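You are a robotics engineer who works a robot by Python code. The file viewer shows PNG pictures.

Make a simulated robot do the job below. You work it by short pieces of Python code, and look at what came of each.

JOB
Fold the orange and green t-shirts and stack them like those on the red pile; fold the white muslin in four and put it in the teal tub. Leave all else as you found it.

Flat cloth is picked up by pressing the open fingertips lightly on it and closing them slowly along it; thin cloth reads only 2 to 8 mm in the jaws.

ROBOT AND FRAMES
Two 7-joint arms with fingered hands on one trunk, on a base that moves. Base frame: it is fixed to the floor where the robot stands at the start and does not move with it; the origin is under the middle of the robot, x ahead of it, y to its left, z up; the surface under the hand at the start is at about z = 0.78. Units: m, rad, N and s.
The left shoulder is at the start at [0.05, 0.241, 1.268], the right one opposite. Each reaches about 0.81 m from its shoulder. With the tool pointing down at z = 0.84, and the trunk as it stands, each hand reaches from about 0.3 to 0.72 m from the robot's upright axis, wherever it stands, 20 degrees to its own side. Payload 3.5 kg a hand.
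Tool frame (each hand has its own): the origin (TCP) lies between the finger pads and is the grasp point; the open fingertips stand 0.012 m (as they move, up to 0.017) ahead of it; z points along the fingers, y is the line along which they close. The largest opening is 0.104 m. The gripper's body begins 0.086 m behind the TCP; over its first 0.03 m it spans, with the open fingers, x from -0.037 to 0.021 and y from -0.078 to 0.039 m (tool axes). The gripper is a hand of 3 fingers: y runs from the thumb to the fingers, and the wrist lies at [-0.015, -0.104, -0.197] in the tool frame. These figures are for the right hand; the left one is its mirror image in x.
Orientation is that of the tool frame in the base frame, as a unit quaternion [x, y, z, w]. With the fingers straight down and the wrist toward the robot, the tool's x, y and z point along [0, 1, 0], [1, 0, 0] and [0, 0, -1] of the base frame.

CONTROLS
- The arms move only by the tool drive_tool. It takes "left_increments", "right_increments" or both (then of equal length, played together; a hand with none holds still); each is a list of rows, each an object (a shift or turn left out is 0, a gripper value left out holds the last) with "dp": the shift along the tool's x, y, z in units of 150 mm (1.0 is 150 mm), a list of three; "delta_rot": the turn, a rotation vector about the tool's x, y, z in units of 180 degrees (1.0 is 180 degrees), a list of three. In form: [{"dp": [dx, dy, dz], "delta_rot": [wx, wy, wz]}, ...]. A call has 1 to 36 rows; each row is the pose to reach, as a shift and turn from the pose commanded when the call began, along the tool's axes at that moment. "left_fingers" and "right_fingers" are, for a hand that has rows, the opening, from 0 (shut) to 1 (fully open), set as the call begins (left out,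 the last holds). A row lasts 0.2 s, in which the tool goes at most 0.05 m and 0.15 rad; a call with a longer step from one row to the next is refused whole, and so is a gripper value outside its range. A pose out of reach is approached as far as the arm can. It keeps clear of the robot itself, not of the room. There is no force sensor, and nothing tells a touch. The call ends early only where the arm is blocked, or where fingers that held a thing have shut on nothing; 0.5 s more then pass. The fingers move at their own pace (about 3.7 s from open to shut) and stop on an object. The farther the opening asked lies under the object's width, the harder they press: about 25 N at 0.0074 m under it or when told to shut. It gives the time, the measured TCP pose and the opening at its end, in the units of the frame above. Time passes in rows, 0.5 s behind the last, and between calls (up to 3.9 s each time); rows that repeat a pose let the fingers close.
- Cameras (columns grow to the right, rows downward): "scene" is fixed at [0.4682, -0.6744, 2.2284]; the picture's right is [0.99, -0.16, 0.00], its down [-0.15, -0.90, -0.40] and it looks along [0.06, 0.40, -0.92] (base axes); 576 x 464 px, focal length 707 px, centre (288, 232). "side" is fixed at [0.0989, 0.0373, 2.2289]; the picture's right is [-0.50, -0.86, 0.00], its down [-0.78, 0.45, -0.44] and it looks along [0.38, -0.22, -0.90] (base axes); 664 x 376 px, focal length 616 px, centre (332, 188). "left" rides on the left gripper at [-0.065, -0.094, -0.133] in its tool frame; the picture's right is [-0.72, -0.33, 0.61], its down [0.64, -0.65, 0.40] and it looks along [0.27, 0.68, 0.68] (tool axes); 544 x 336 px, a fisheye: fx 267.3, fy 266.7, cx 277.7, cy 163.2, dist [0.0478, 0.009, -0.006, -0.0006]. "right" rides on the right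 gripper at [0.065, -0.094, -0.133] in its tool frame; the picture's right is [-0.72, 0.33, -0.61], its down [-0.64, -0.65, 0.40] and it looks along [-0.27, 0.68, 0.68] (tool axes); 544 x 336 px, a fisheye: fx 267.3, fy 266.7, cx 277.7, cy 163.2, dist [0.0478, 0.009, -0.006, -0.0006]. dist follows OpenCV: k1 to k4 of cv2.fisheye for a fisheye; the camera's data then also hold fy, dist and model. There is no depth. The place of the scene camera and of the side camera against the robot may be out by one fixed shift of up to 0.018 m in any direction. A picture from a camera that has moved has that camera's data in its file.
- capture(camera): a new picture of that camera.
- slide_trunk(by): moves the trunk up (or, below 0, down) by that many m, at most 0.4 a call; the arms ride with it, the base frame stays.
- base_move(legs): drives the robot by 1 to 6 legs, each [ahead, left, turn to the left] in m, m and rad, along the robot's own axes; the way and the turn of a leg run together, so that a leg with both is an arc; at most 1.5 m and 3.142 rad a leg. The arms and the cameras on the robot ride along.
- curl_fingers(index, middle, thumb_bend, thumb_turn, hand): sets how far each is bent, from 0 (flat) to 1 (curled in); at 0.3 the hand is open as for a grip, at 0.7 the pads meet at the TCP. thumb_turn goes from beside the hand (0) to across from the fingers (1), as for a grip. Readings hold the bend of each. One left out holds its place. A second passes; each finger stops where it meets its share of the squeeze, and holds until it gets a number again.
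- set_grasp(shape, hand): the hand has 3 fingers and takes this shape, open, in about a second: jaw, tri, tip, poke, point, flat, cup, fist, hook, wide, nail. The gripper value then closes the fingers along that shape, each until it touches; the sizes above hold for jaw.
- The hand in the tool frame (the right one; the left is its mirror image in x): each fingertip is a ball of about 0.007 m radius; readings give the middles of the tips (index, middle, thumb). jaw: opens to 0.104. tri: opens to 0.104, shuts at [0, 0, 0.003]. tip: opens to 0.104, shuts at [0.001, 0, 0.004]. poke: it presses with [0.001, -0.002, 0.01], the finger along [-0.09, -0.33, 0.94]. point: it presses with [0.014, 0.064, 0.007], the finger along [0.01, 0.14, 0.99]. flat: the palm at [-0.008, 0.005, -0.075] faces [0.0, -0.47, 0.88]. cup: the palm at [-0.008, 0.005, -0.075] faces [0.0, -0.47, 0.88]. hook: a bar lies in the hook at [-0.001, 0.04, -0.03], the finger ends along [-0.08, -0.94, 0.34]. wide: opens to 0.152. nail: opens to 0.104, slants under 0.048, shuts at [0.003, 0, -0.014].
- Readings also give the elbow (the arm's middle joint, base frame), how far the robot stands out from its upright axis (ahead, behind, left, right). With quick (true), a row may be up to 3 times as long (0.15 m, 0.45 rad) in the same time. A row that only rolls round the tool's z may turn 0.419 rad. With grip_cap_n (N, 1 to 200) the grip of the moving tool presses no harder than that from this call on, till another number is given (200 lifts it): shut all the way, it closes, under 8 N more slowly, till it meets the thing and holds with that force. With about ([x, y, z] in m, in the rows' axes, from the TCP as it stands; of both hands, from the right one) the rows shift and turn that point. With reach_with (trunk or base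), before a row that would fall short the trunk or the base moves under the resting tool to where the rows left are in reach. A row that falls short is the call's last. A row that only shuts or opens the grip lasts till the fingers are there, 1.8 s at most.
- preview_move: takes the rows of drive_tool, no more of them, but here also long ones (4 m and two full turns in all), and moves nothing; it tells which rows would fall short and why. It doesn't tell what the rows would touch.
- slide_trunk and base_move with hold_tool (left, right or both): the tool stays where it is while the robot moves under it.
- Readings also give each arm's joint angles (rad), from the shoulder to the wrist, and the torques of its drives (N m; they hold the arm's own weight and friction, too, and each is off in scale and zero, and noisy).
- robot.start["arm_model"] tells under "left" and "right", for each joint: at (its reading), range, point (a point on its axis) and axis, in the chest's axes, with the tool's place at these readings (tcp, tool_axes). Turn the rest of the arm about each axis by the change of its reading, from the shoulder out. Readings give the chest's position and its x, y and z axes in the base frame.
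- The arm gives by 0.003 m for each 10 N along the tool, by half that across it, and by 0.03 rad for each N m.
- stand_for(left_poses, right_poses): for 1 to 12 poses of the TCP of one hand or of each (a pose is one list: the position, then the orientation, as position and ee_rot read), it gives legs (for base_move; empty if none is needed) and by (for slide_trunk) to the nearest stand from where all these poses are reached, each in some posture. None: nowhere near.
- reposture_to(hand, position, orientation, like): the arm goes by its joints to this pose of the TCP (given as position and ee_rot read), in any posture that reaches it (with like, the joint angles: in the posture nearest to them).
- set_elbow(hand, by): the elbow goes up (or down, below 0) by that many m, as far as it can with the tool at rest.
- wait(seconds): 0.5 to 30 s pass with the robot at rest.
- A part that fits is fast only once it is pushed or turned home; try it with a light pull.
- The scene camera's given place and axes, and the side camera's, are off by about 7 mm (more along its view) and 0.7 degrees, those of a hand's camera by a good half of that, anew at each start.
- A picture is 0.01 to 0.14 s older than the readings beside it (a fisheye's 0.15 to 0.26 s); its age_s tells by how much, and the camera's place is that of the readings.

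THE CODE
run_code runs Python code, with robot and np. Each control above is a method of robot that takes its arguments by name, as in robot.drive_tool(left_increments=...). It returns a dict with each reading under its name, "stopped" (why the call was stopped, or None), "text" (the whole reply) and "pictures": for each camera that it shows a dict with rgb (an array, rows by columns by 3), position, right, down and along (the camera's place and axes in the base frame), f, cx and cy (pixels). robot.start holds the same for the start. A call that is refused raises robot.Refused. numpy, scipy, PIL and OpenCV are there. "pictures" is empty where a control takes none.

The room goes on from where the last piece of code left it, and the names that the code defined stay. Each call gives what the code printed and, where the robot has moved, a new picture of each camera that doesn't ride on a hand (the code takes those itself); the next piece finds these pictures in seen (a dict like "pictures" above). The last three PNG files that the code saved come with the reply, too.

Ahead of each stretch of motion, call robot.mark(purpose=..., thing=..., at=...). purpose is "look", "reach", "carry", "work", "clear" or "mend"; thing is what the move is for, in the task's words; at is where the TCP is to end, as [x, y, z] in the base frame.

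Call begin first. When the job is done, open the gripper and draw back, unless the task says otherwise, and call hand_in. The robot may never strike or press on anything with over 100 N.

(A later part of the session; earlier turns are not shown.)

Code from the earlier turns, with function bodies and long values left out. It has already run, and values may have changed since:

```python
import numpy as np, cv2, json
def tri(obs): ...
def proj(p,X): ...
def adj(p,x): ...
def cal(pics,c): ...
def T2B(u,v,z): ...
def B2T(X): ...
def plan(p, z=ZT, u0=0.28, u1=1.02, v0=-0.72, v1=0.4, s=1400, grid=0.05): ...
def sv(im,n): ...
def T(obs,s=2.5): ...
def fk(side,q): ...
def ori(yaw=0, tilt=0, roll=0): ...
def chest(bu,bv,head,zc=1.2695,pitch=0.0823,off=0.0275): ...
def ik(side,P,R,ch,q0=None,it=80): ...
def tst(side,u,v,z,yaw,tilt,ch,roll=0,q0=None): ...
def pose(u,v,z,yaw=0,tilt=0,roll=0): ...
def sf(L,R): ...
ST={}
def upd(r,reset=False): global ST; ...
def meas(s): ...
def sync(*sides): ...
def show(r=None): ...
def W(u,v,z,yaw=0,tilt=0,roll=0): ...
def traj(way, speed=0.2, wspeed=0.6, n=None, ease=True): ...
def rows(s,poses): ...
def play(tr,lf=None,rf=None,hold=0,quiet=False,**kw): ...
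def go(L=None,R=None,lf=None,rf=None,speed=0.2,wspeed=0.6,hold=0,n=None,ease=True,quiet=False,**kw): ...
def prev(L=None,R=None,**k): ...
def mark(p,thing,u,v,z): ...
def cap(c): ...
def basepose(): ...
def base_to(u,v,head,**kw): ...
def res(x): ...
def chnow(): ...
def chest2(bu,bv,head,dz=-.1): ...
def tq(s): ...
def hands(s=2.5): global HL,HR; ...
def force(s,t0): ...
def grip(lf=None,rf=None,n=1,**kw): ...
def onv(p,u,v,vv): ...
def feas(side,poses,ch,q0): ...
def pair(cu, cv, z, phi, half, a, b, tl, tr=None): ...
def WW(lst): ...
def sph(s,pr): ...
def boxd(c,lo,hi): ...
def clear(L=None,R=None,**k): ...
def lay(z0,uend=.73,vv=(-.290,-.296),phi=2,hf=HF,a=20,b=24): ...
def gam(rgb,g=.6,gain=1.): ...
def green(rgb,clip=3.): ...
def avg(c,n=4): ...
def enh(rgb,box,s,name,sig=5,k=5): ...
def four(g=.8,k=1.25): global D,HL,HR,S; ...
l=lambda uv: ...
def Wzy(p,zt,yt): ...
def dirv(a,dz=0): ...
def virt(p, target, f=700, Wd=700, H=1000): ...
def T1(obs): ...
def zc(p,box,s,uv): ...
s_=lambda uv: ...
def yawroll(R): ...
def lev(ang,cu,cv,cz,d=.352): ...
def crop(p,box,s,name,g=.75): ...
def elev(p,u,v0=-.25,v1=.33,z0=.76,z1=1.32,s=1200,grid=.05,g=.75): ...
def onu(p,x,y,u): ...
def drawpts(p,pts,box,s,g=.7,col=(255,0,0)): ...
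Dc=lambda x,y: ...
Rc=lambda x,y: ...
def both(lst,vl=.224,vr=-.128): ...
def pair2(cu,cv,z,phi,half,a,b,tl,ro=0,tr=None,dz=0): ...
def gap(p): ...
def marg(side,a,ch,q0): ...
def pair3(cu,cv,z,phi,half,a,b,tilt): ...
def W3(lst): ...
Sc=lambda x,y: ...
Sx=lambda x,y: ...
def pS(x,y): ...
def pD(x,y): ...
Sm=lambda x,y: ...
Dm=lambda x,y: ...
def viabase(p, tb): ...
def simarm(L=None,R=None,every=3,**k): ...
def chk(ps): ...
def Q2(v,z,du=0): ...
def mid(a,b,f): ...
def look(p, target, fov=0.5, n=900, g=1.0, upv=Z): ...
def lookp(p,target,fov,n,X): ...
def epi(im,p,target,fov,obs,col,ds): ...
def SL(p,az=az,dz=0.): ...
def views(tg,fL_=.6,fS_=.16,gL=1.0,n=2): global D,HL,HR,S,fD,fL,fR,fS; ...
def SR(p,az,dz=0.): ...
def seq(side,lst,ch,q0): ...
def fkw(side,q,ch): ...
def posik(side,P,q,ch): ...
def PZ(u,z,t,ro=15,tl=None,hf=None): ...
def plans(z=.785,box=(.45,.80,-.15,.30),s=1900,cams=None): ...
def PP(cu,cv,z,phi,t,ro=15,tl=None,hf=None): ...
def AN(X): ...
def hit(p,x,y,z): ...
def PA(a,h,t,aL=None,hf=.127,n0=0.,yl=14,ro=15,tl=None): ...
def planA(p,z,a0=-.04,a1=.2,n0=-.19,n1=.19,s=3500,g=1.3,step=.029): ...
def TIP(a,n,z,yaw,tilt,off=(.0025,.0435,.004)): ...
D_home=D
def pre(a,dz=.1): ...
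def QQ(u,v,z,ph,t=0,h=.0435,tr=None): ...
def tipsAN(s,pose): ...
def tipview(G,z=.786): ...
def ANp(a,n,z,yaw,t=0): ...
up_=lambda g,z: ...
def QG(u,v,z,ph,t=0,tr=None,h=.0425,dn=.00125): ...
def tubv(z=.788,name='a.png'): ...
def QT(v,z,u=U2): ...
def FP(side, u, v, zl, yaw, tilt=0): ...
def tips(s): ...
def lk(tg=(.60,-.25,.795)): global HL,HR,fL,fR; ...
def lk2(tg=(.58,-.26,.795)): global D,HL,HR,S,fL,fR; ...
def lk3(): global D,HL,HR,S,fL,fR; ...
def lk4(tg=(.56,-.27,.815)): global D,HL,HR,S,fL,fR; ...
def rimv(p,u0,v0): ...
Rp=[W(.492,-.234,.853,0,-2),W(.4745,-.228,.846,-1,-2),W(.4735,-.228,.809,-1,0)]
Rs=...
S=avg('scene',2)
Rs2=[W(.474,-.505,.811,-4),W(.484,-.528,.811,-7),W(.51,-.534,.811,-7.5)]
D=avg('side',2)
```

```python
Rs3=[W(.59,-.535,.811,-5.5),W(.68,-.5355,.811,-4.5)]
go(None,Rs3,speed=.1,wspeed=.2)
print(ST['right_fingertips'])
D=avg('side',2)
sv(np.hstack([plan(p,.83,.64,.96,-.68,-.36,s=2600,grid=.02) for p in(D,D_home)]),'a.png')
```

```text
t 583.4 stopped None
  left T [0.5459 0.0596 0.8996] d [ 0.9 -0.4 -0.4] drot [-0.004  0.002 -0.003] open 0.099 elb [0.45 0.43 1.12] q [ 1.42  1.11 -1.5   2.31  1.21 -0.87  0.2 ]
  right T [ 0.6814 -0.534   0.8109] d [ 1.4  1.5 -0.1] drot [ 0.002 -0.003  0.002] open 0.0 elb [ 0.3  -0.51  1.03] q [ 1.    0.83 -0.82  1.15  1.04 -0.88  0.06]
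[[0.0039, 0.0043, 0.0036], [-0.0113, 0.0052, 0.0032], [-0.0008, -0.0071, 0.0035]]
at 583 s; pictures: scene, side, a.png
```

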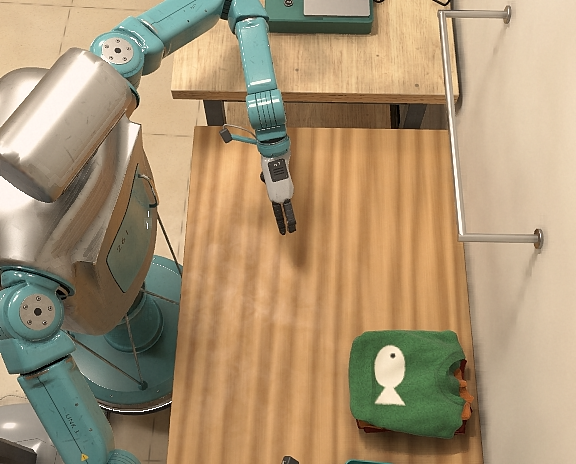

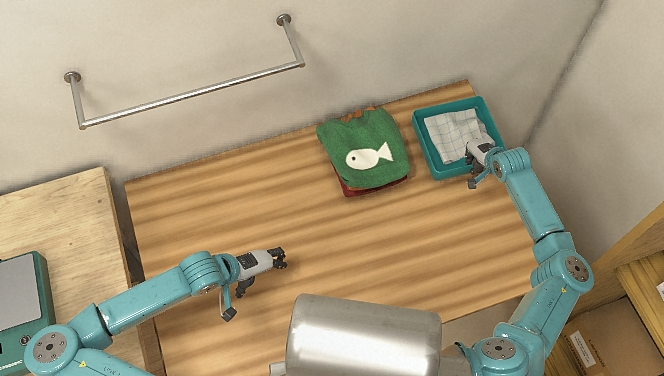

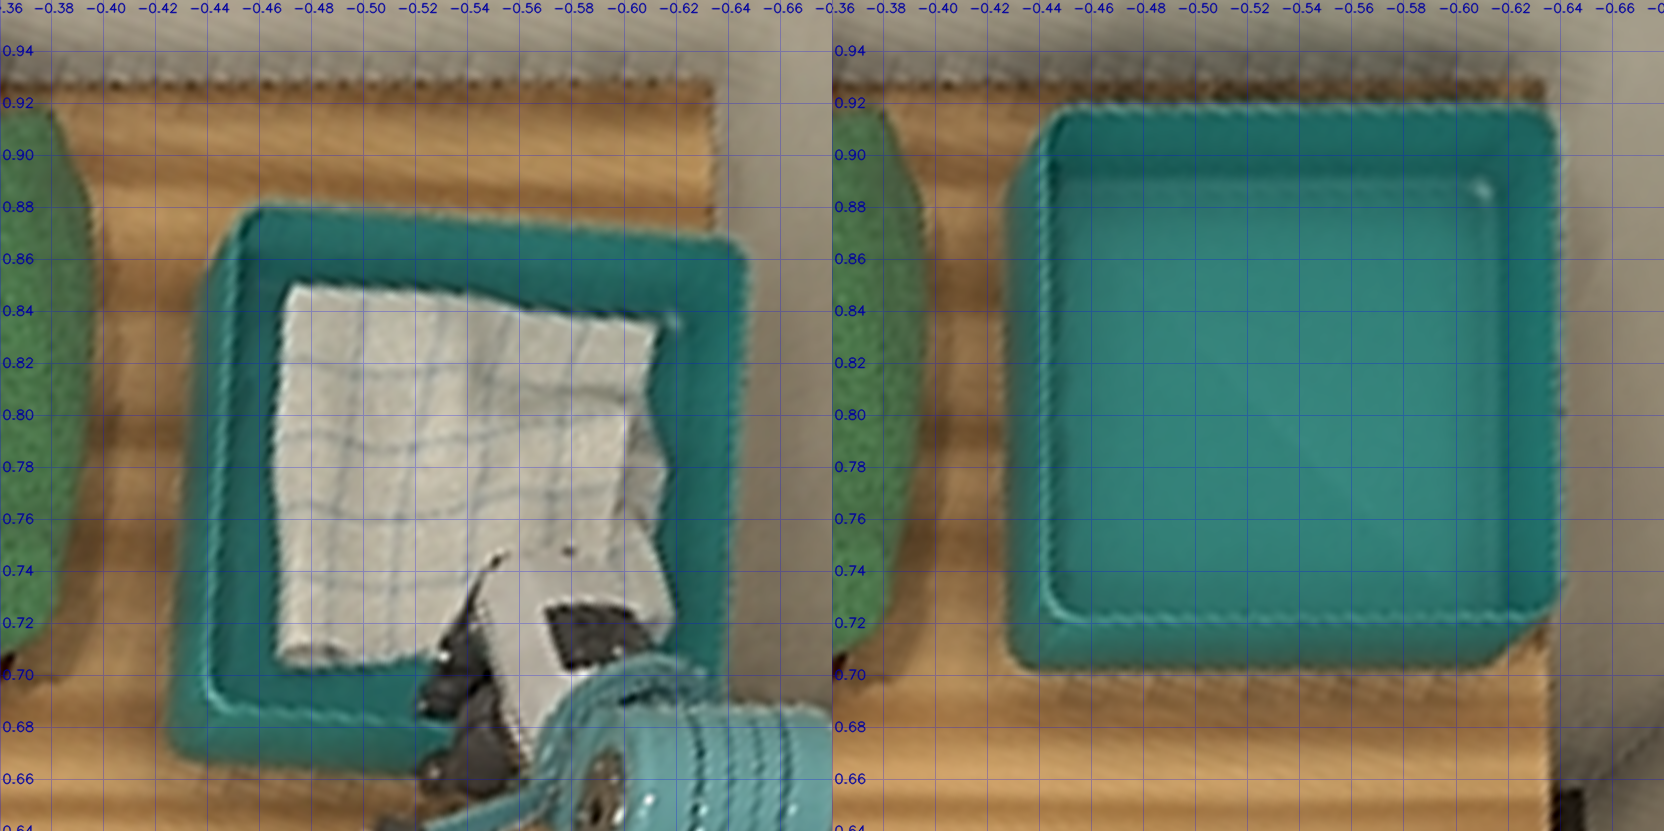

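```python
go(None,[W(.705,-.5365,.811,-.8),W(.7215,-.537,.8098,.3)],speed=.05,wspeed=.15)
D=avg('side',2)
sv(np.hstack([plan(p,.83,.64,.96,-.68,-.36,s=2600,grid=.02) for p in(D,D_home)]),'a.png')
```

```text
t 585.0 stopped None
  left T [0.5459 0.0596 0.8996] d [ 0.9 -0.4 -0.4] drot [-0.004  0.002 -0.003] open 0.099 elb [0.45 0.43 1.12] q [ 1.42  1.11 -1.5   2.31  1.21 -0.87  0.2 ]
  right T [ 0.7224 -0.5358  0.8092] d [ 0.9  1.2 -0.6] drot [-0.003  0.     0.002] open 0.0 elb [ 0.35 -0.47  1.04] q [ 1.14  0.66 -0.81  0.79  1.16 -0.86 -0.27]
at 585 s; pictures: scene, side, a.png
```

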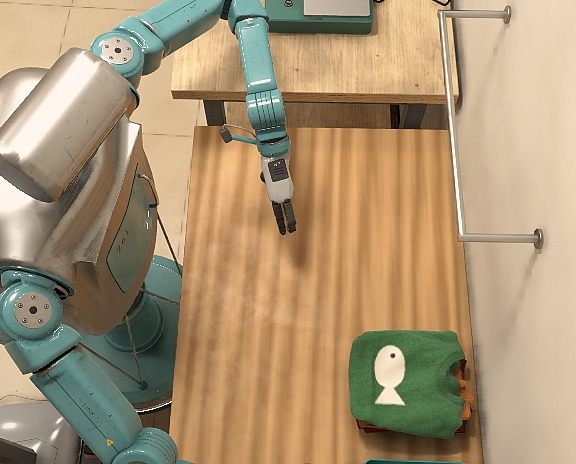

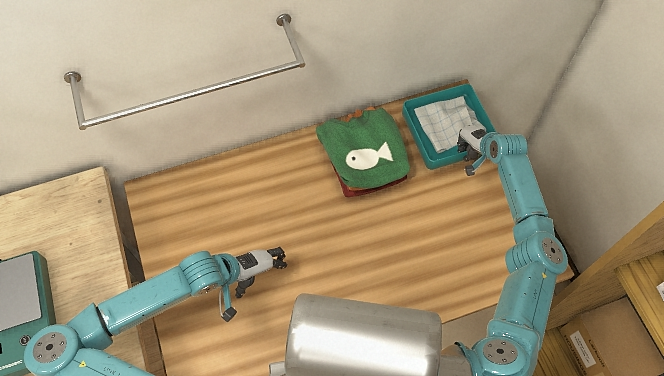

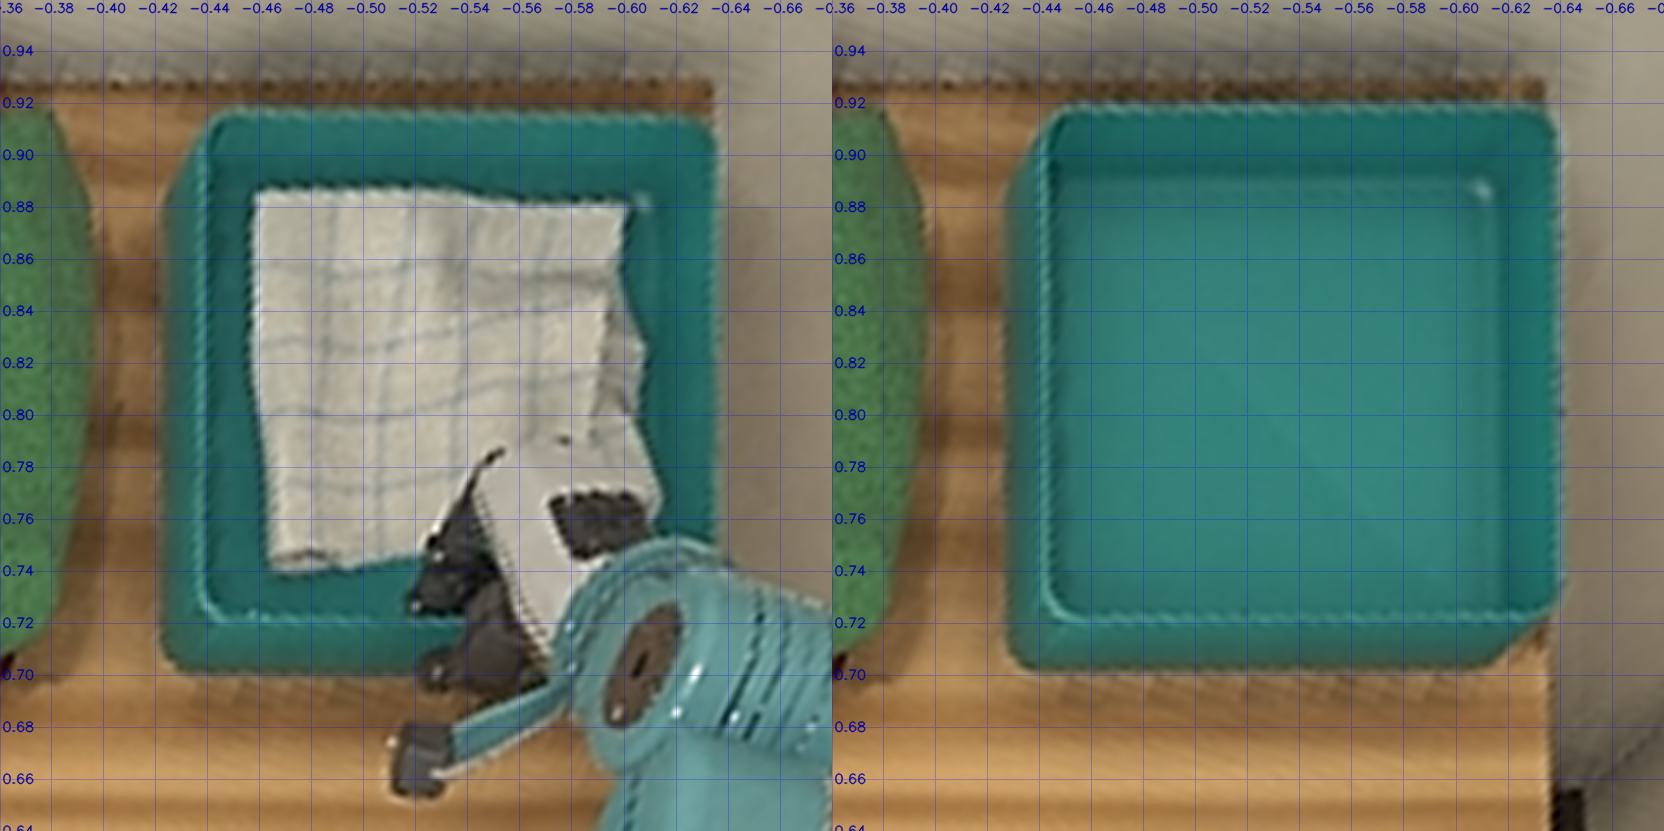

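```python
mark('clear','teal tub',.56,-.44,.94)
grip(rf=.26,n=3,quiet=True)
go(None,[W(.7215,-.537,.865,0),W(.70,-.53,.895,2)],speed=.1,quiet=True)
HR1=avg('right',4)
go(None,[W(.62,-.49,.925,8),W(.56,-.44,.94,14)],rf=1,speed=.12,hold=3)
HR=avg('right',6);HL=avg('left',4);D=avg('side',6);S=avg('scene',4)
c,_=look(HR1,(.82,-.54,.795),.42,900,.85);d,_=look(HR,(.80,-.40,.82),.62,900,.85);sv(np.hstack([c,d]),'a.png')
sv(np.hstack([plan(D,.80,.66,.98,-.68,-.14,s=2400,grid=.04)]),'b.png')
```

```text
t 591.0 stopped None
  left T [0.5458 0.0597 0.8996] d [ 0.8 -0.3 -0.4] drot [-0.004  0.002 -0.003] open 0.099 elb [0.45 0.43 1.12] q [ 1.42  1.11 -1.5   2.32  1.21 -0.87  0.2 ]
  right T [ 0.5603 -0.4389  0.9392] d [ 0.3  1.1 -0.8] drot [0.    0.    0.001] open 0.0961 elb [ 0.2  -0.56  1.11] q [ 0.91  1.3  -0.73  1.98  1.29 -1.05  0.19]
at 594 s; pictures: scene, side, a.png, b.png
```

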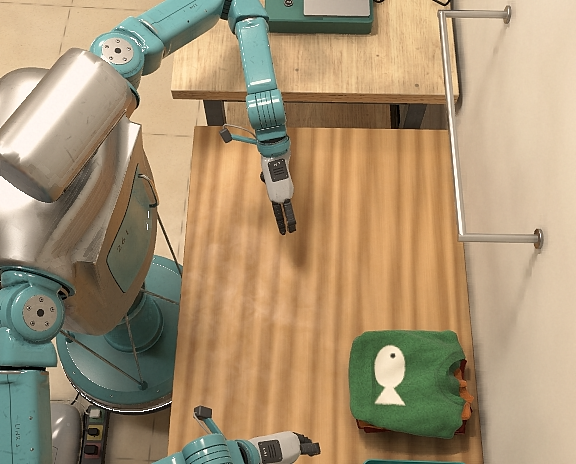

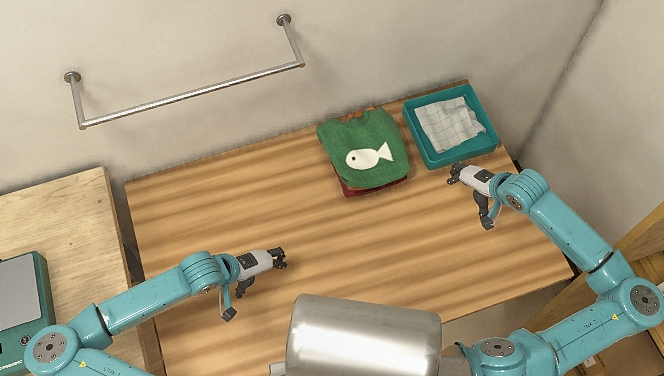

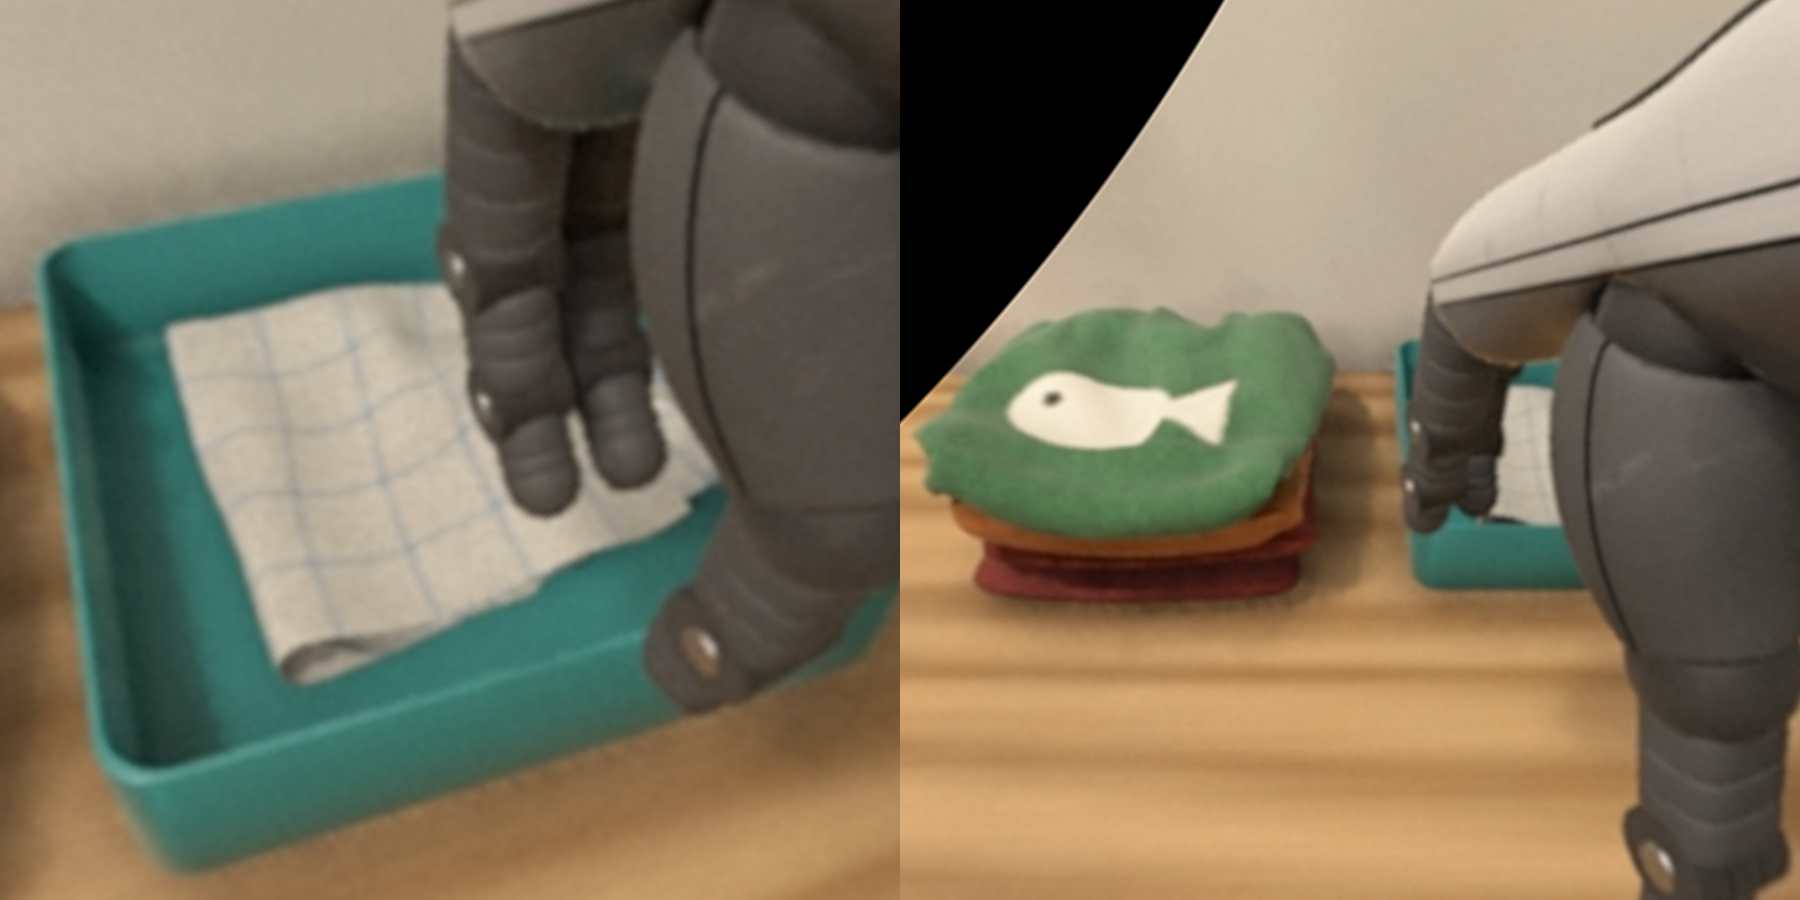

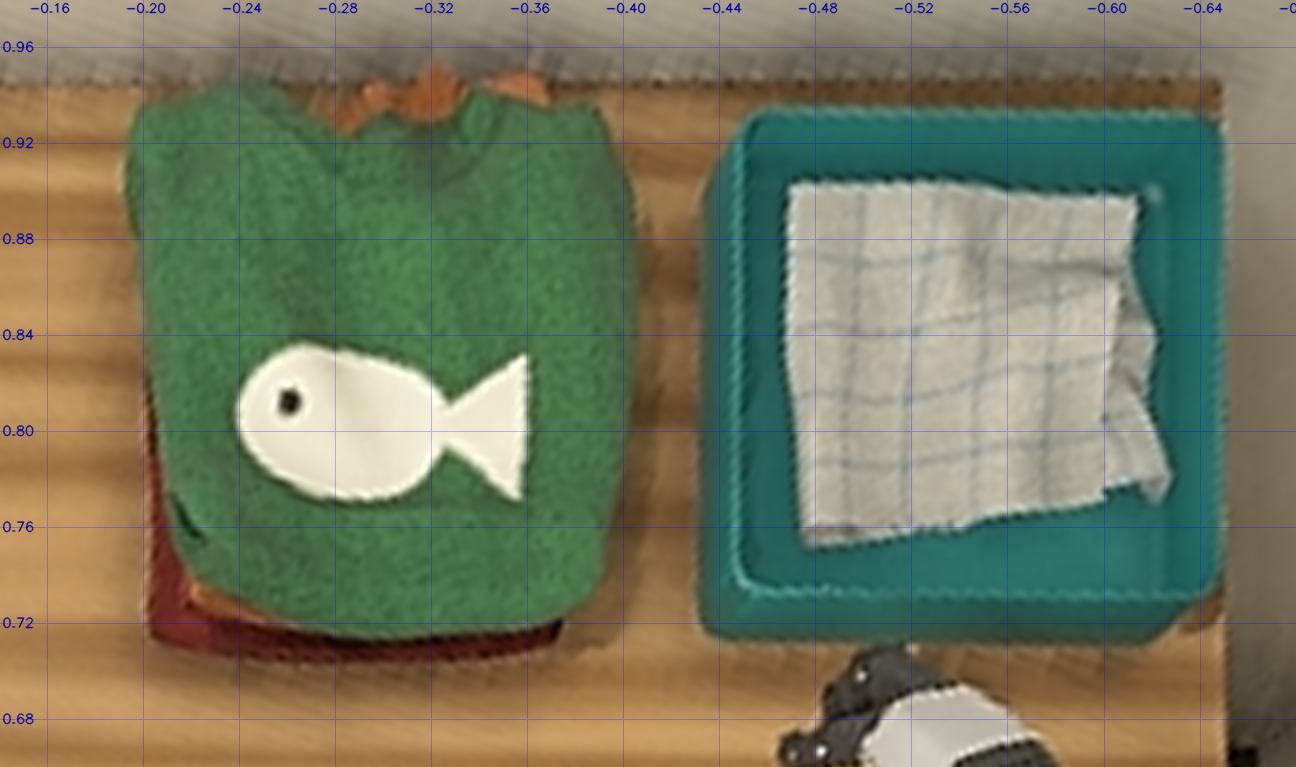

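```python
p0=robot.start['pictures']
sv(np.hstack([cv2.resize(np.ascontiguousarray(x['rgb']),None,fx=1.5,fy=1.5,interpolation=cv2.INTER_CUBIC) for x in(p0['scene'],S)]).astype(np.uint8),'a.png')
sv(np.vstack([cv2.resize(np.ascontiguousarray(x['rgb']),None,fx=1.8,fy=1.8,interpolation=cv2.INTER_CUBIC) for x in(p0['side'],D)]).astype(np.uint8),'b.png')
show()
```

```text
t 591.0 stopped None
  left T [0.5458 0.0597 0.8996] d [ 0.8 -0.3 -0.4] drot [-0.004  0.002 -0.003] open 0.099 elb [0.45 0.43 1.12] q [ 1.42  1.11 -1.5   2.32  1.21 -0.87  0.2 ]
  right T [ 0.5603 -0.4389  0.9392] d [ 0.3  1.1 -0.8] drot [0.    0.    0.001] open 0.0961 elb [ 0.2  -0.56  1.11] q [ 0.91  1.3  -0.73  1.98  1.29 -1.05  0.19]
at 594 s; pictures: a.png, b.png
```

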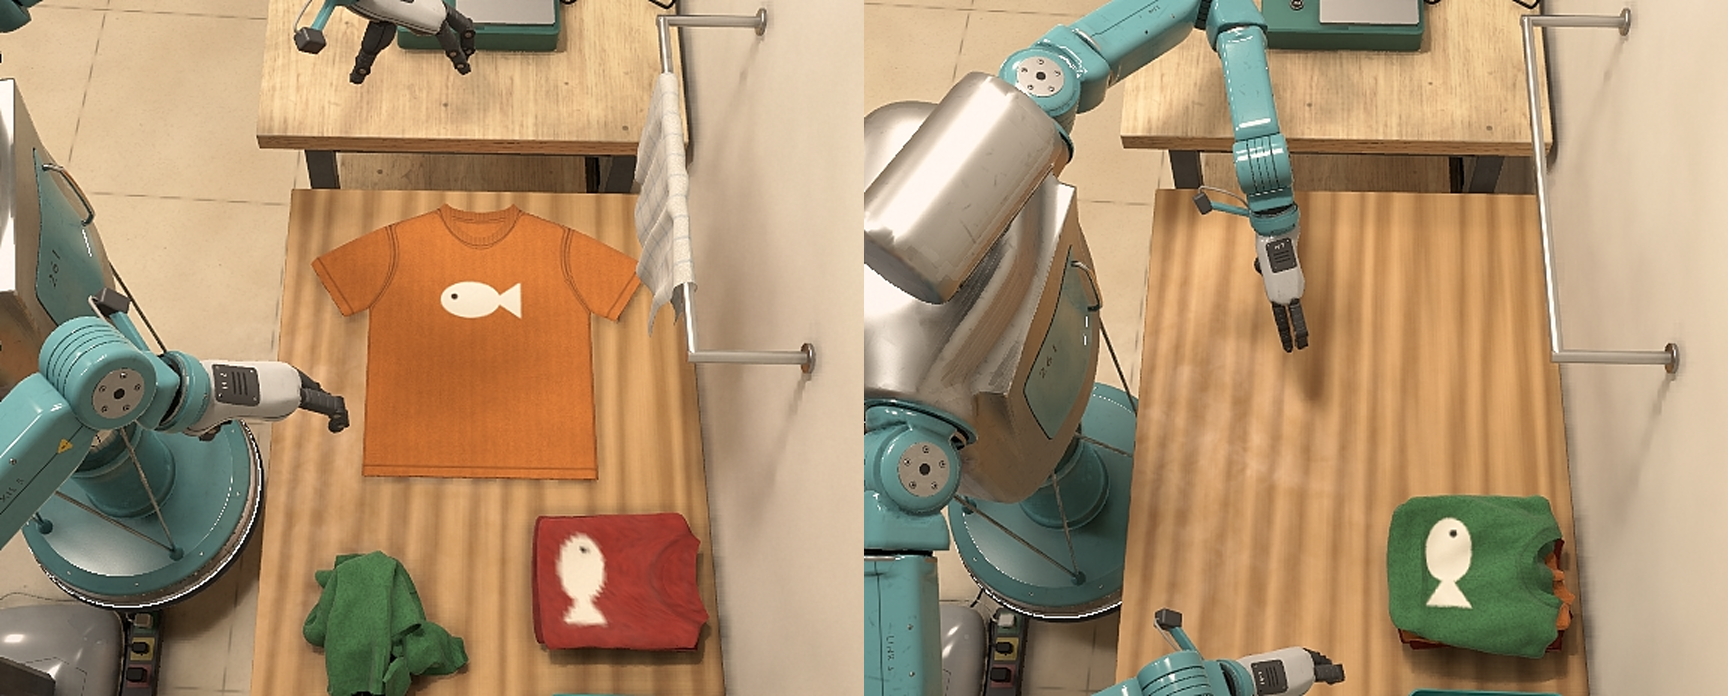

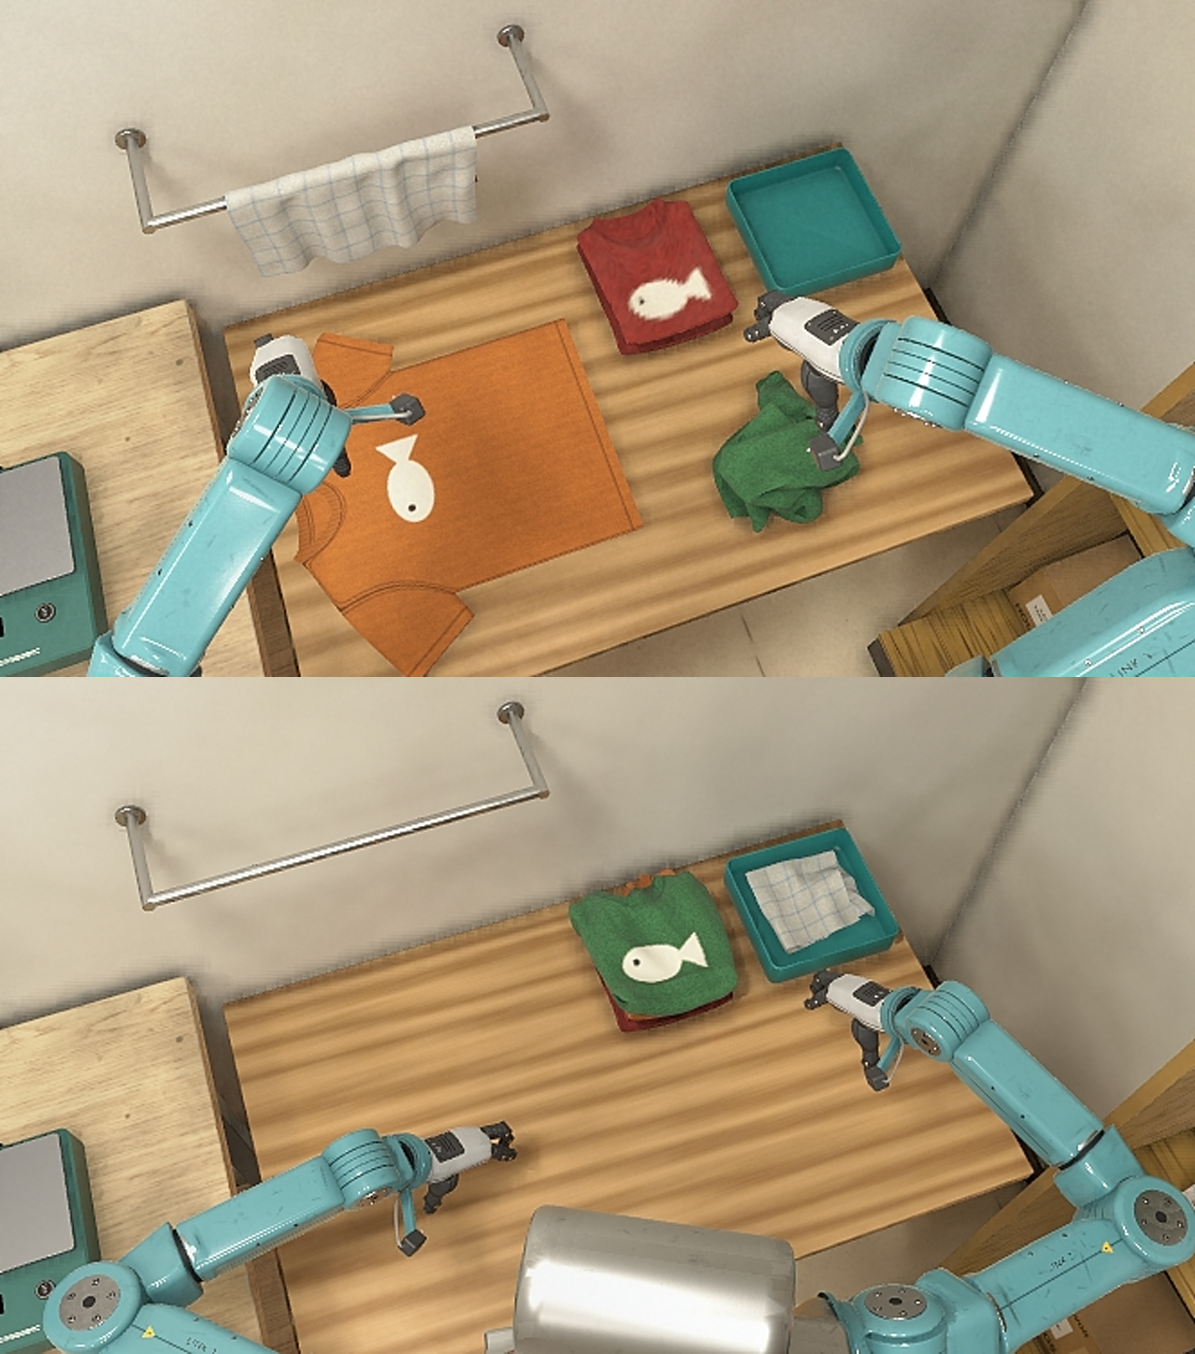

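Request:
hand_in()

```text
Handed in.
```

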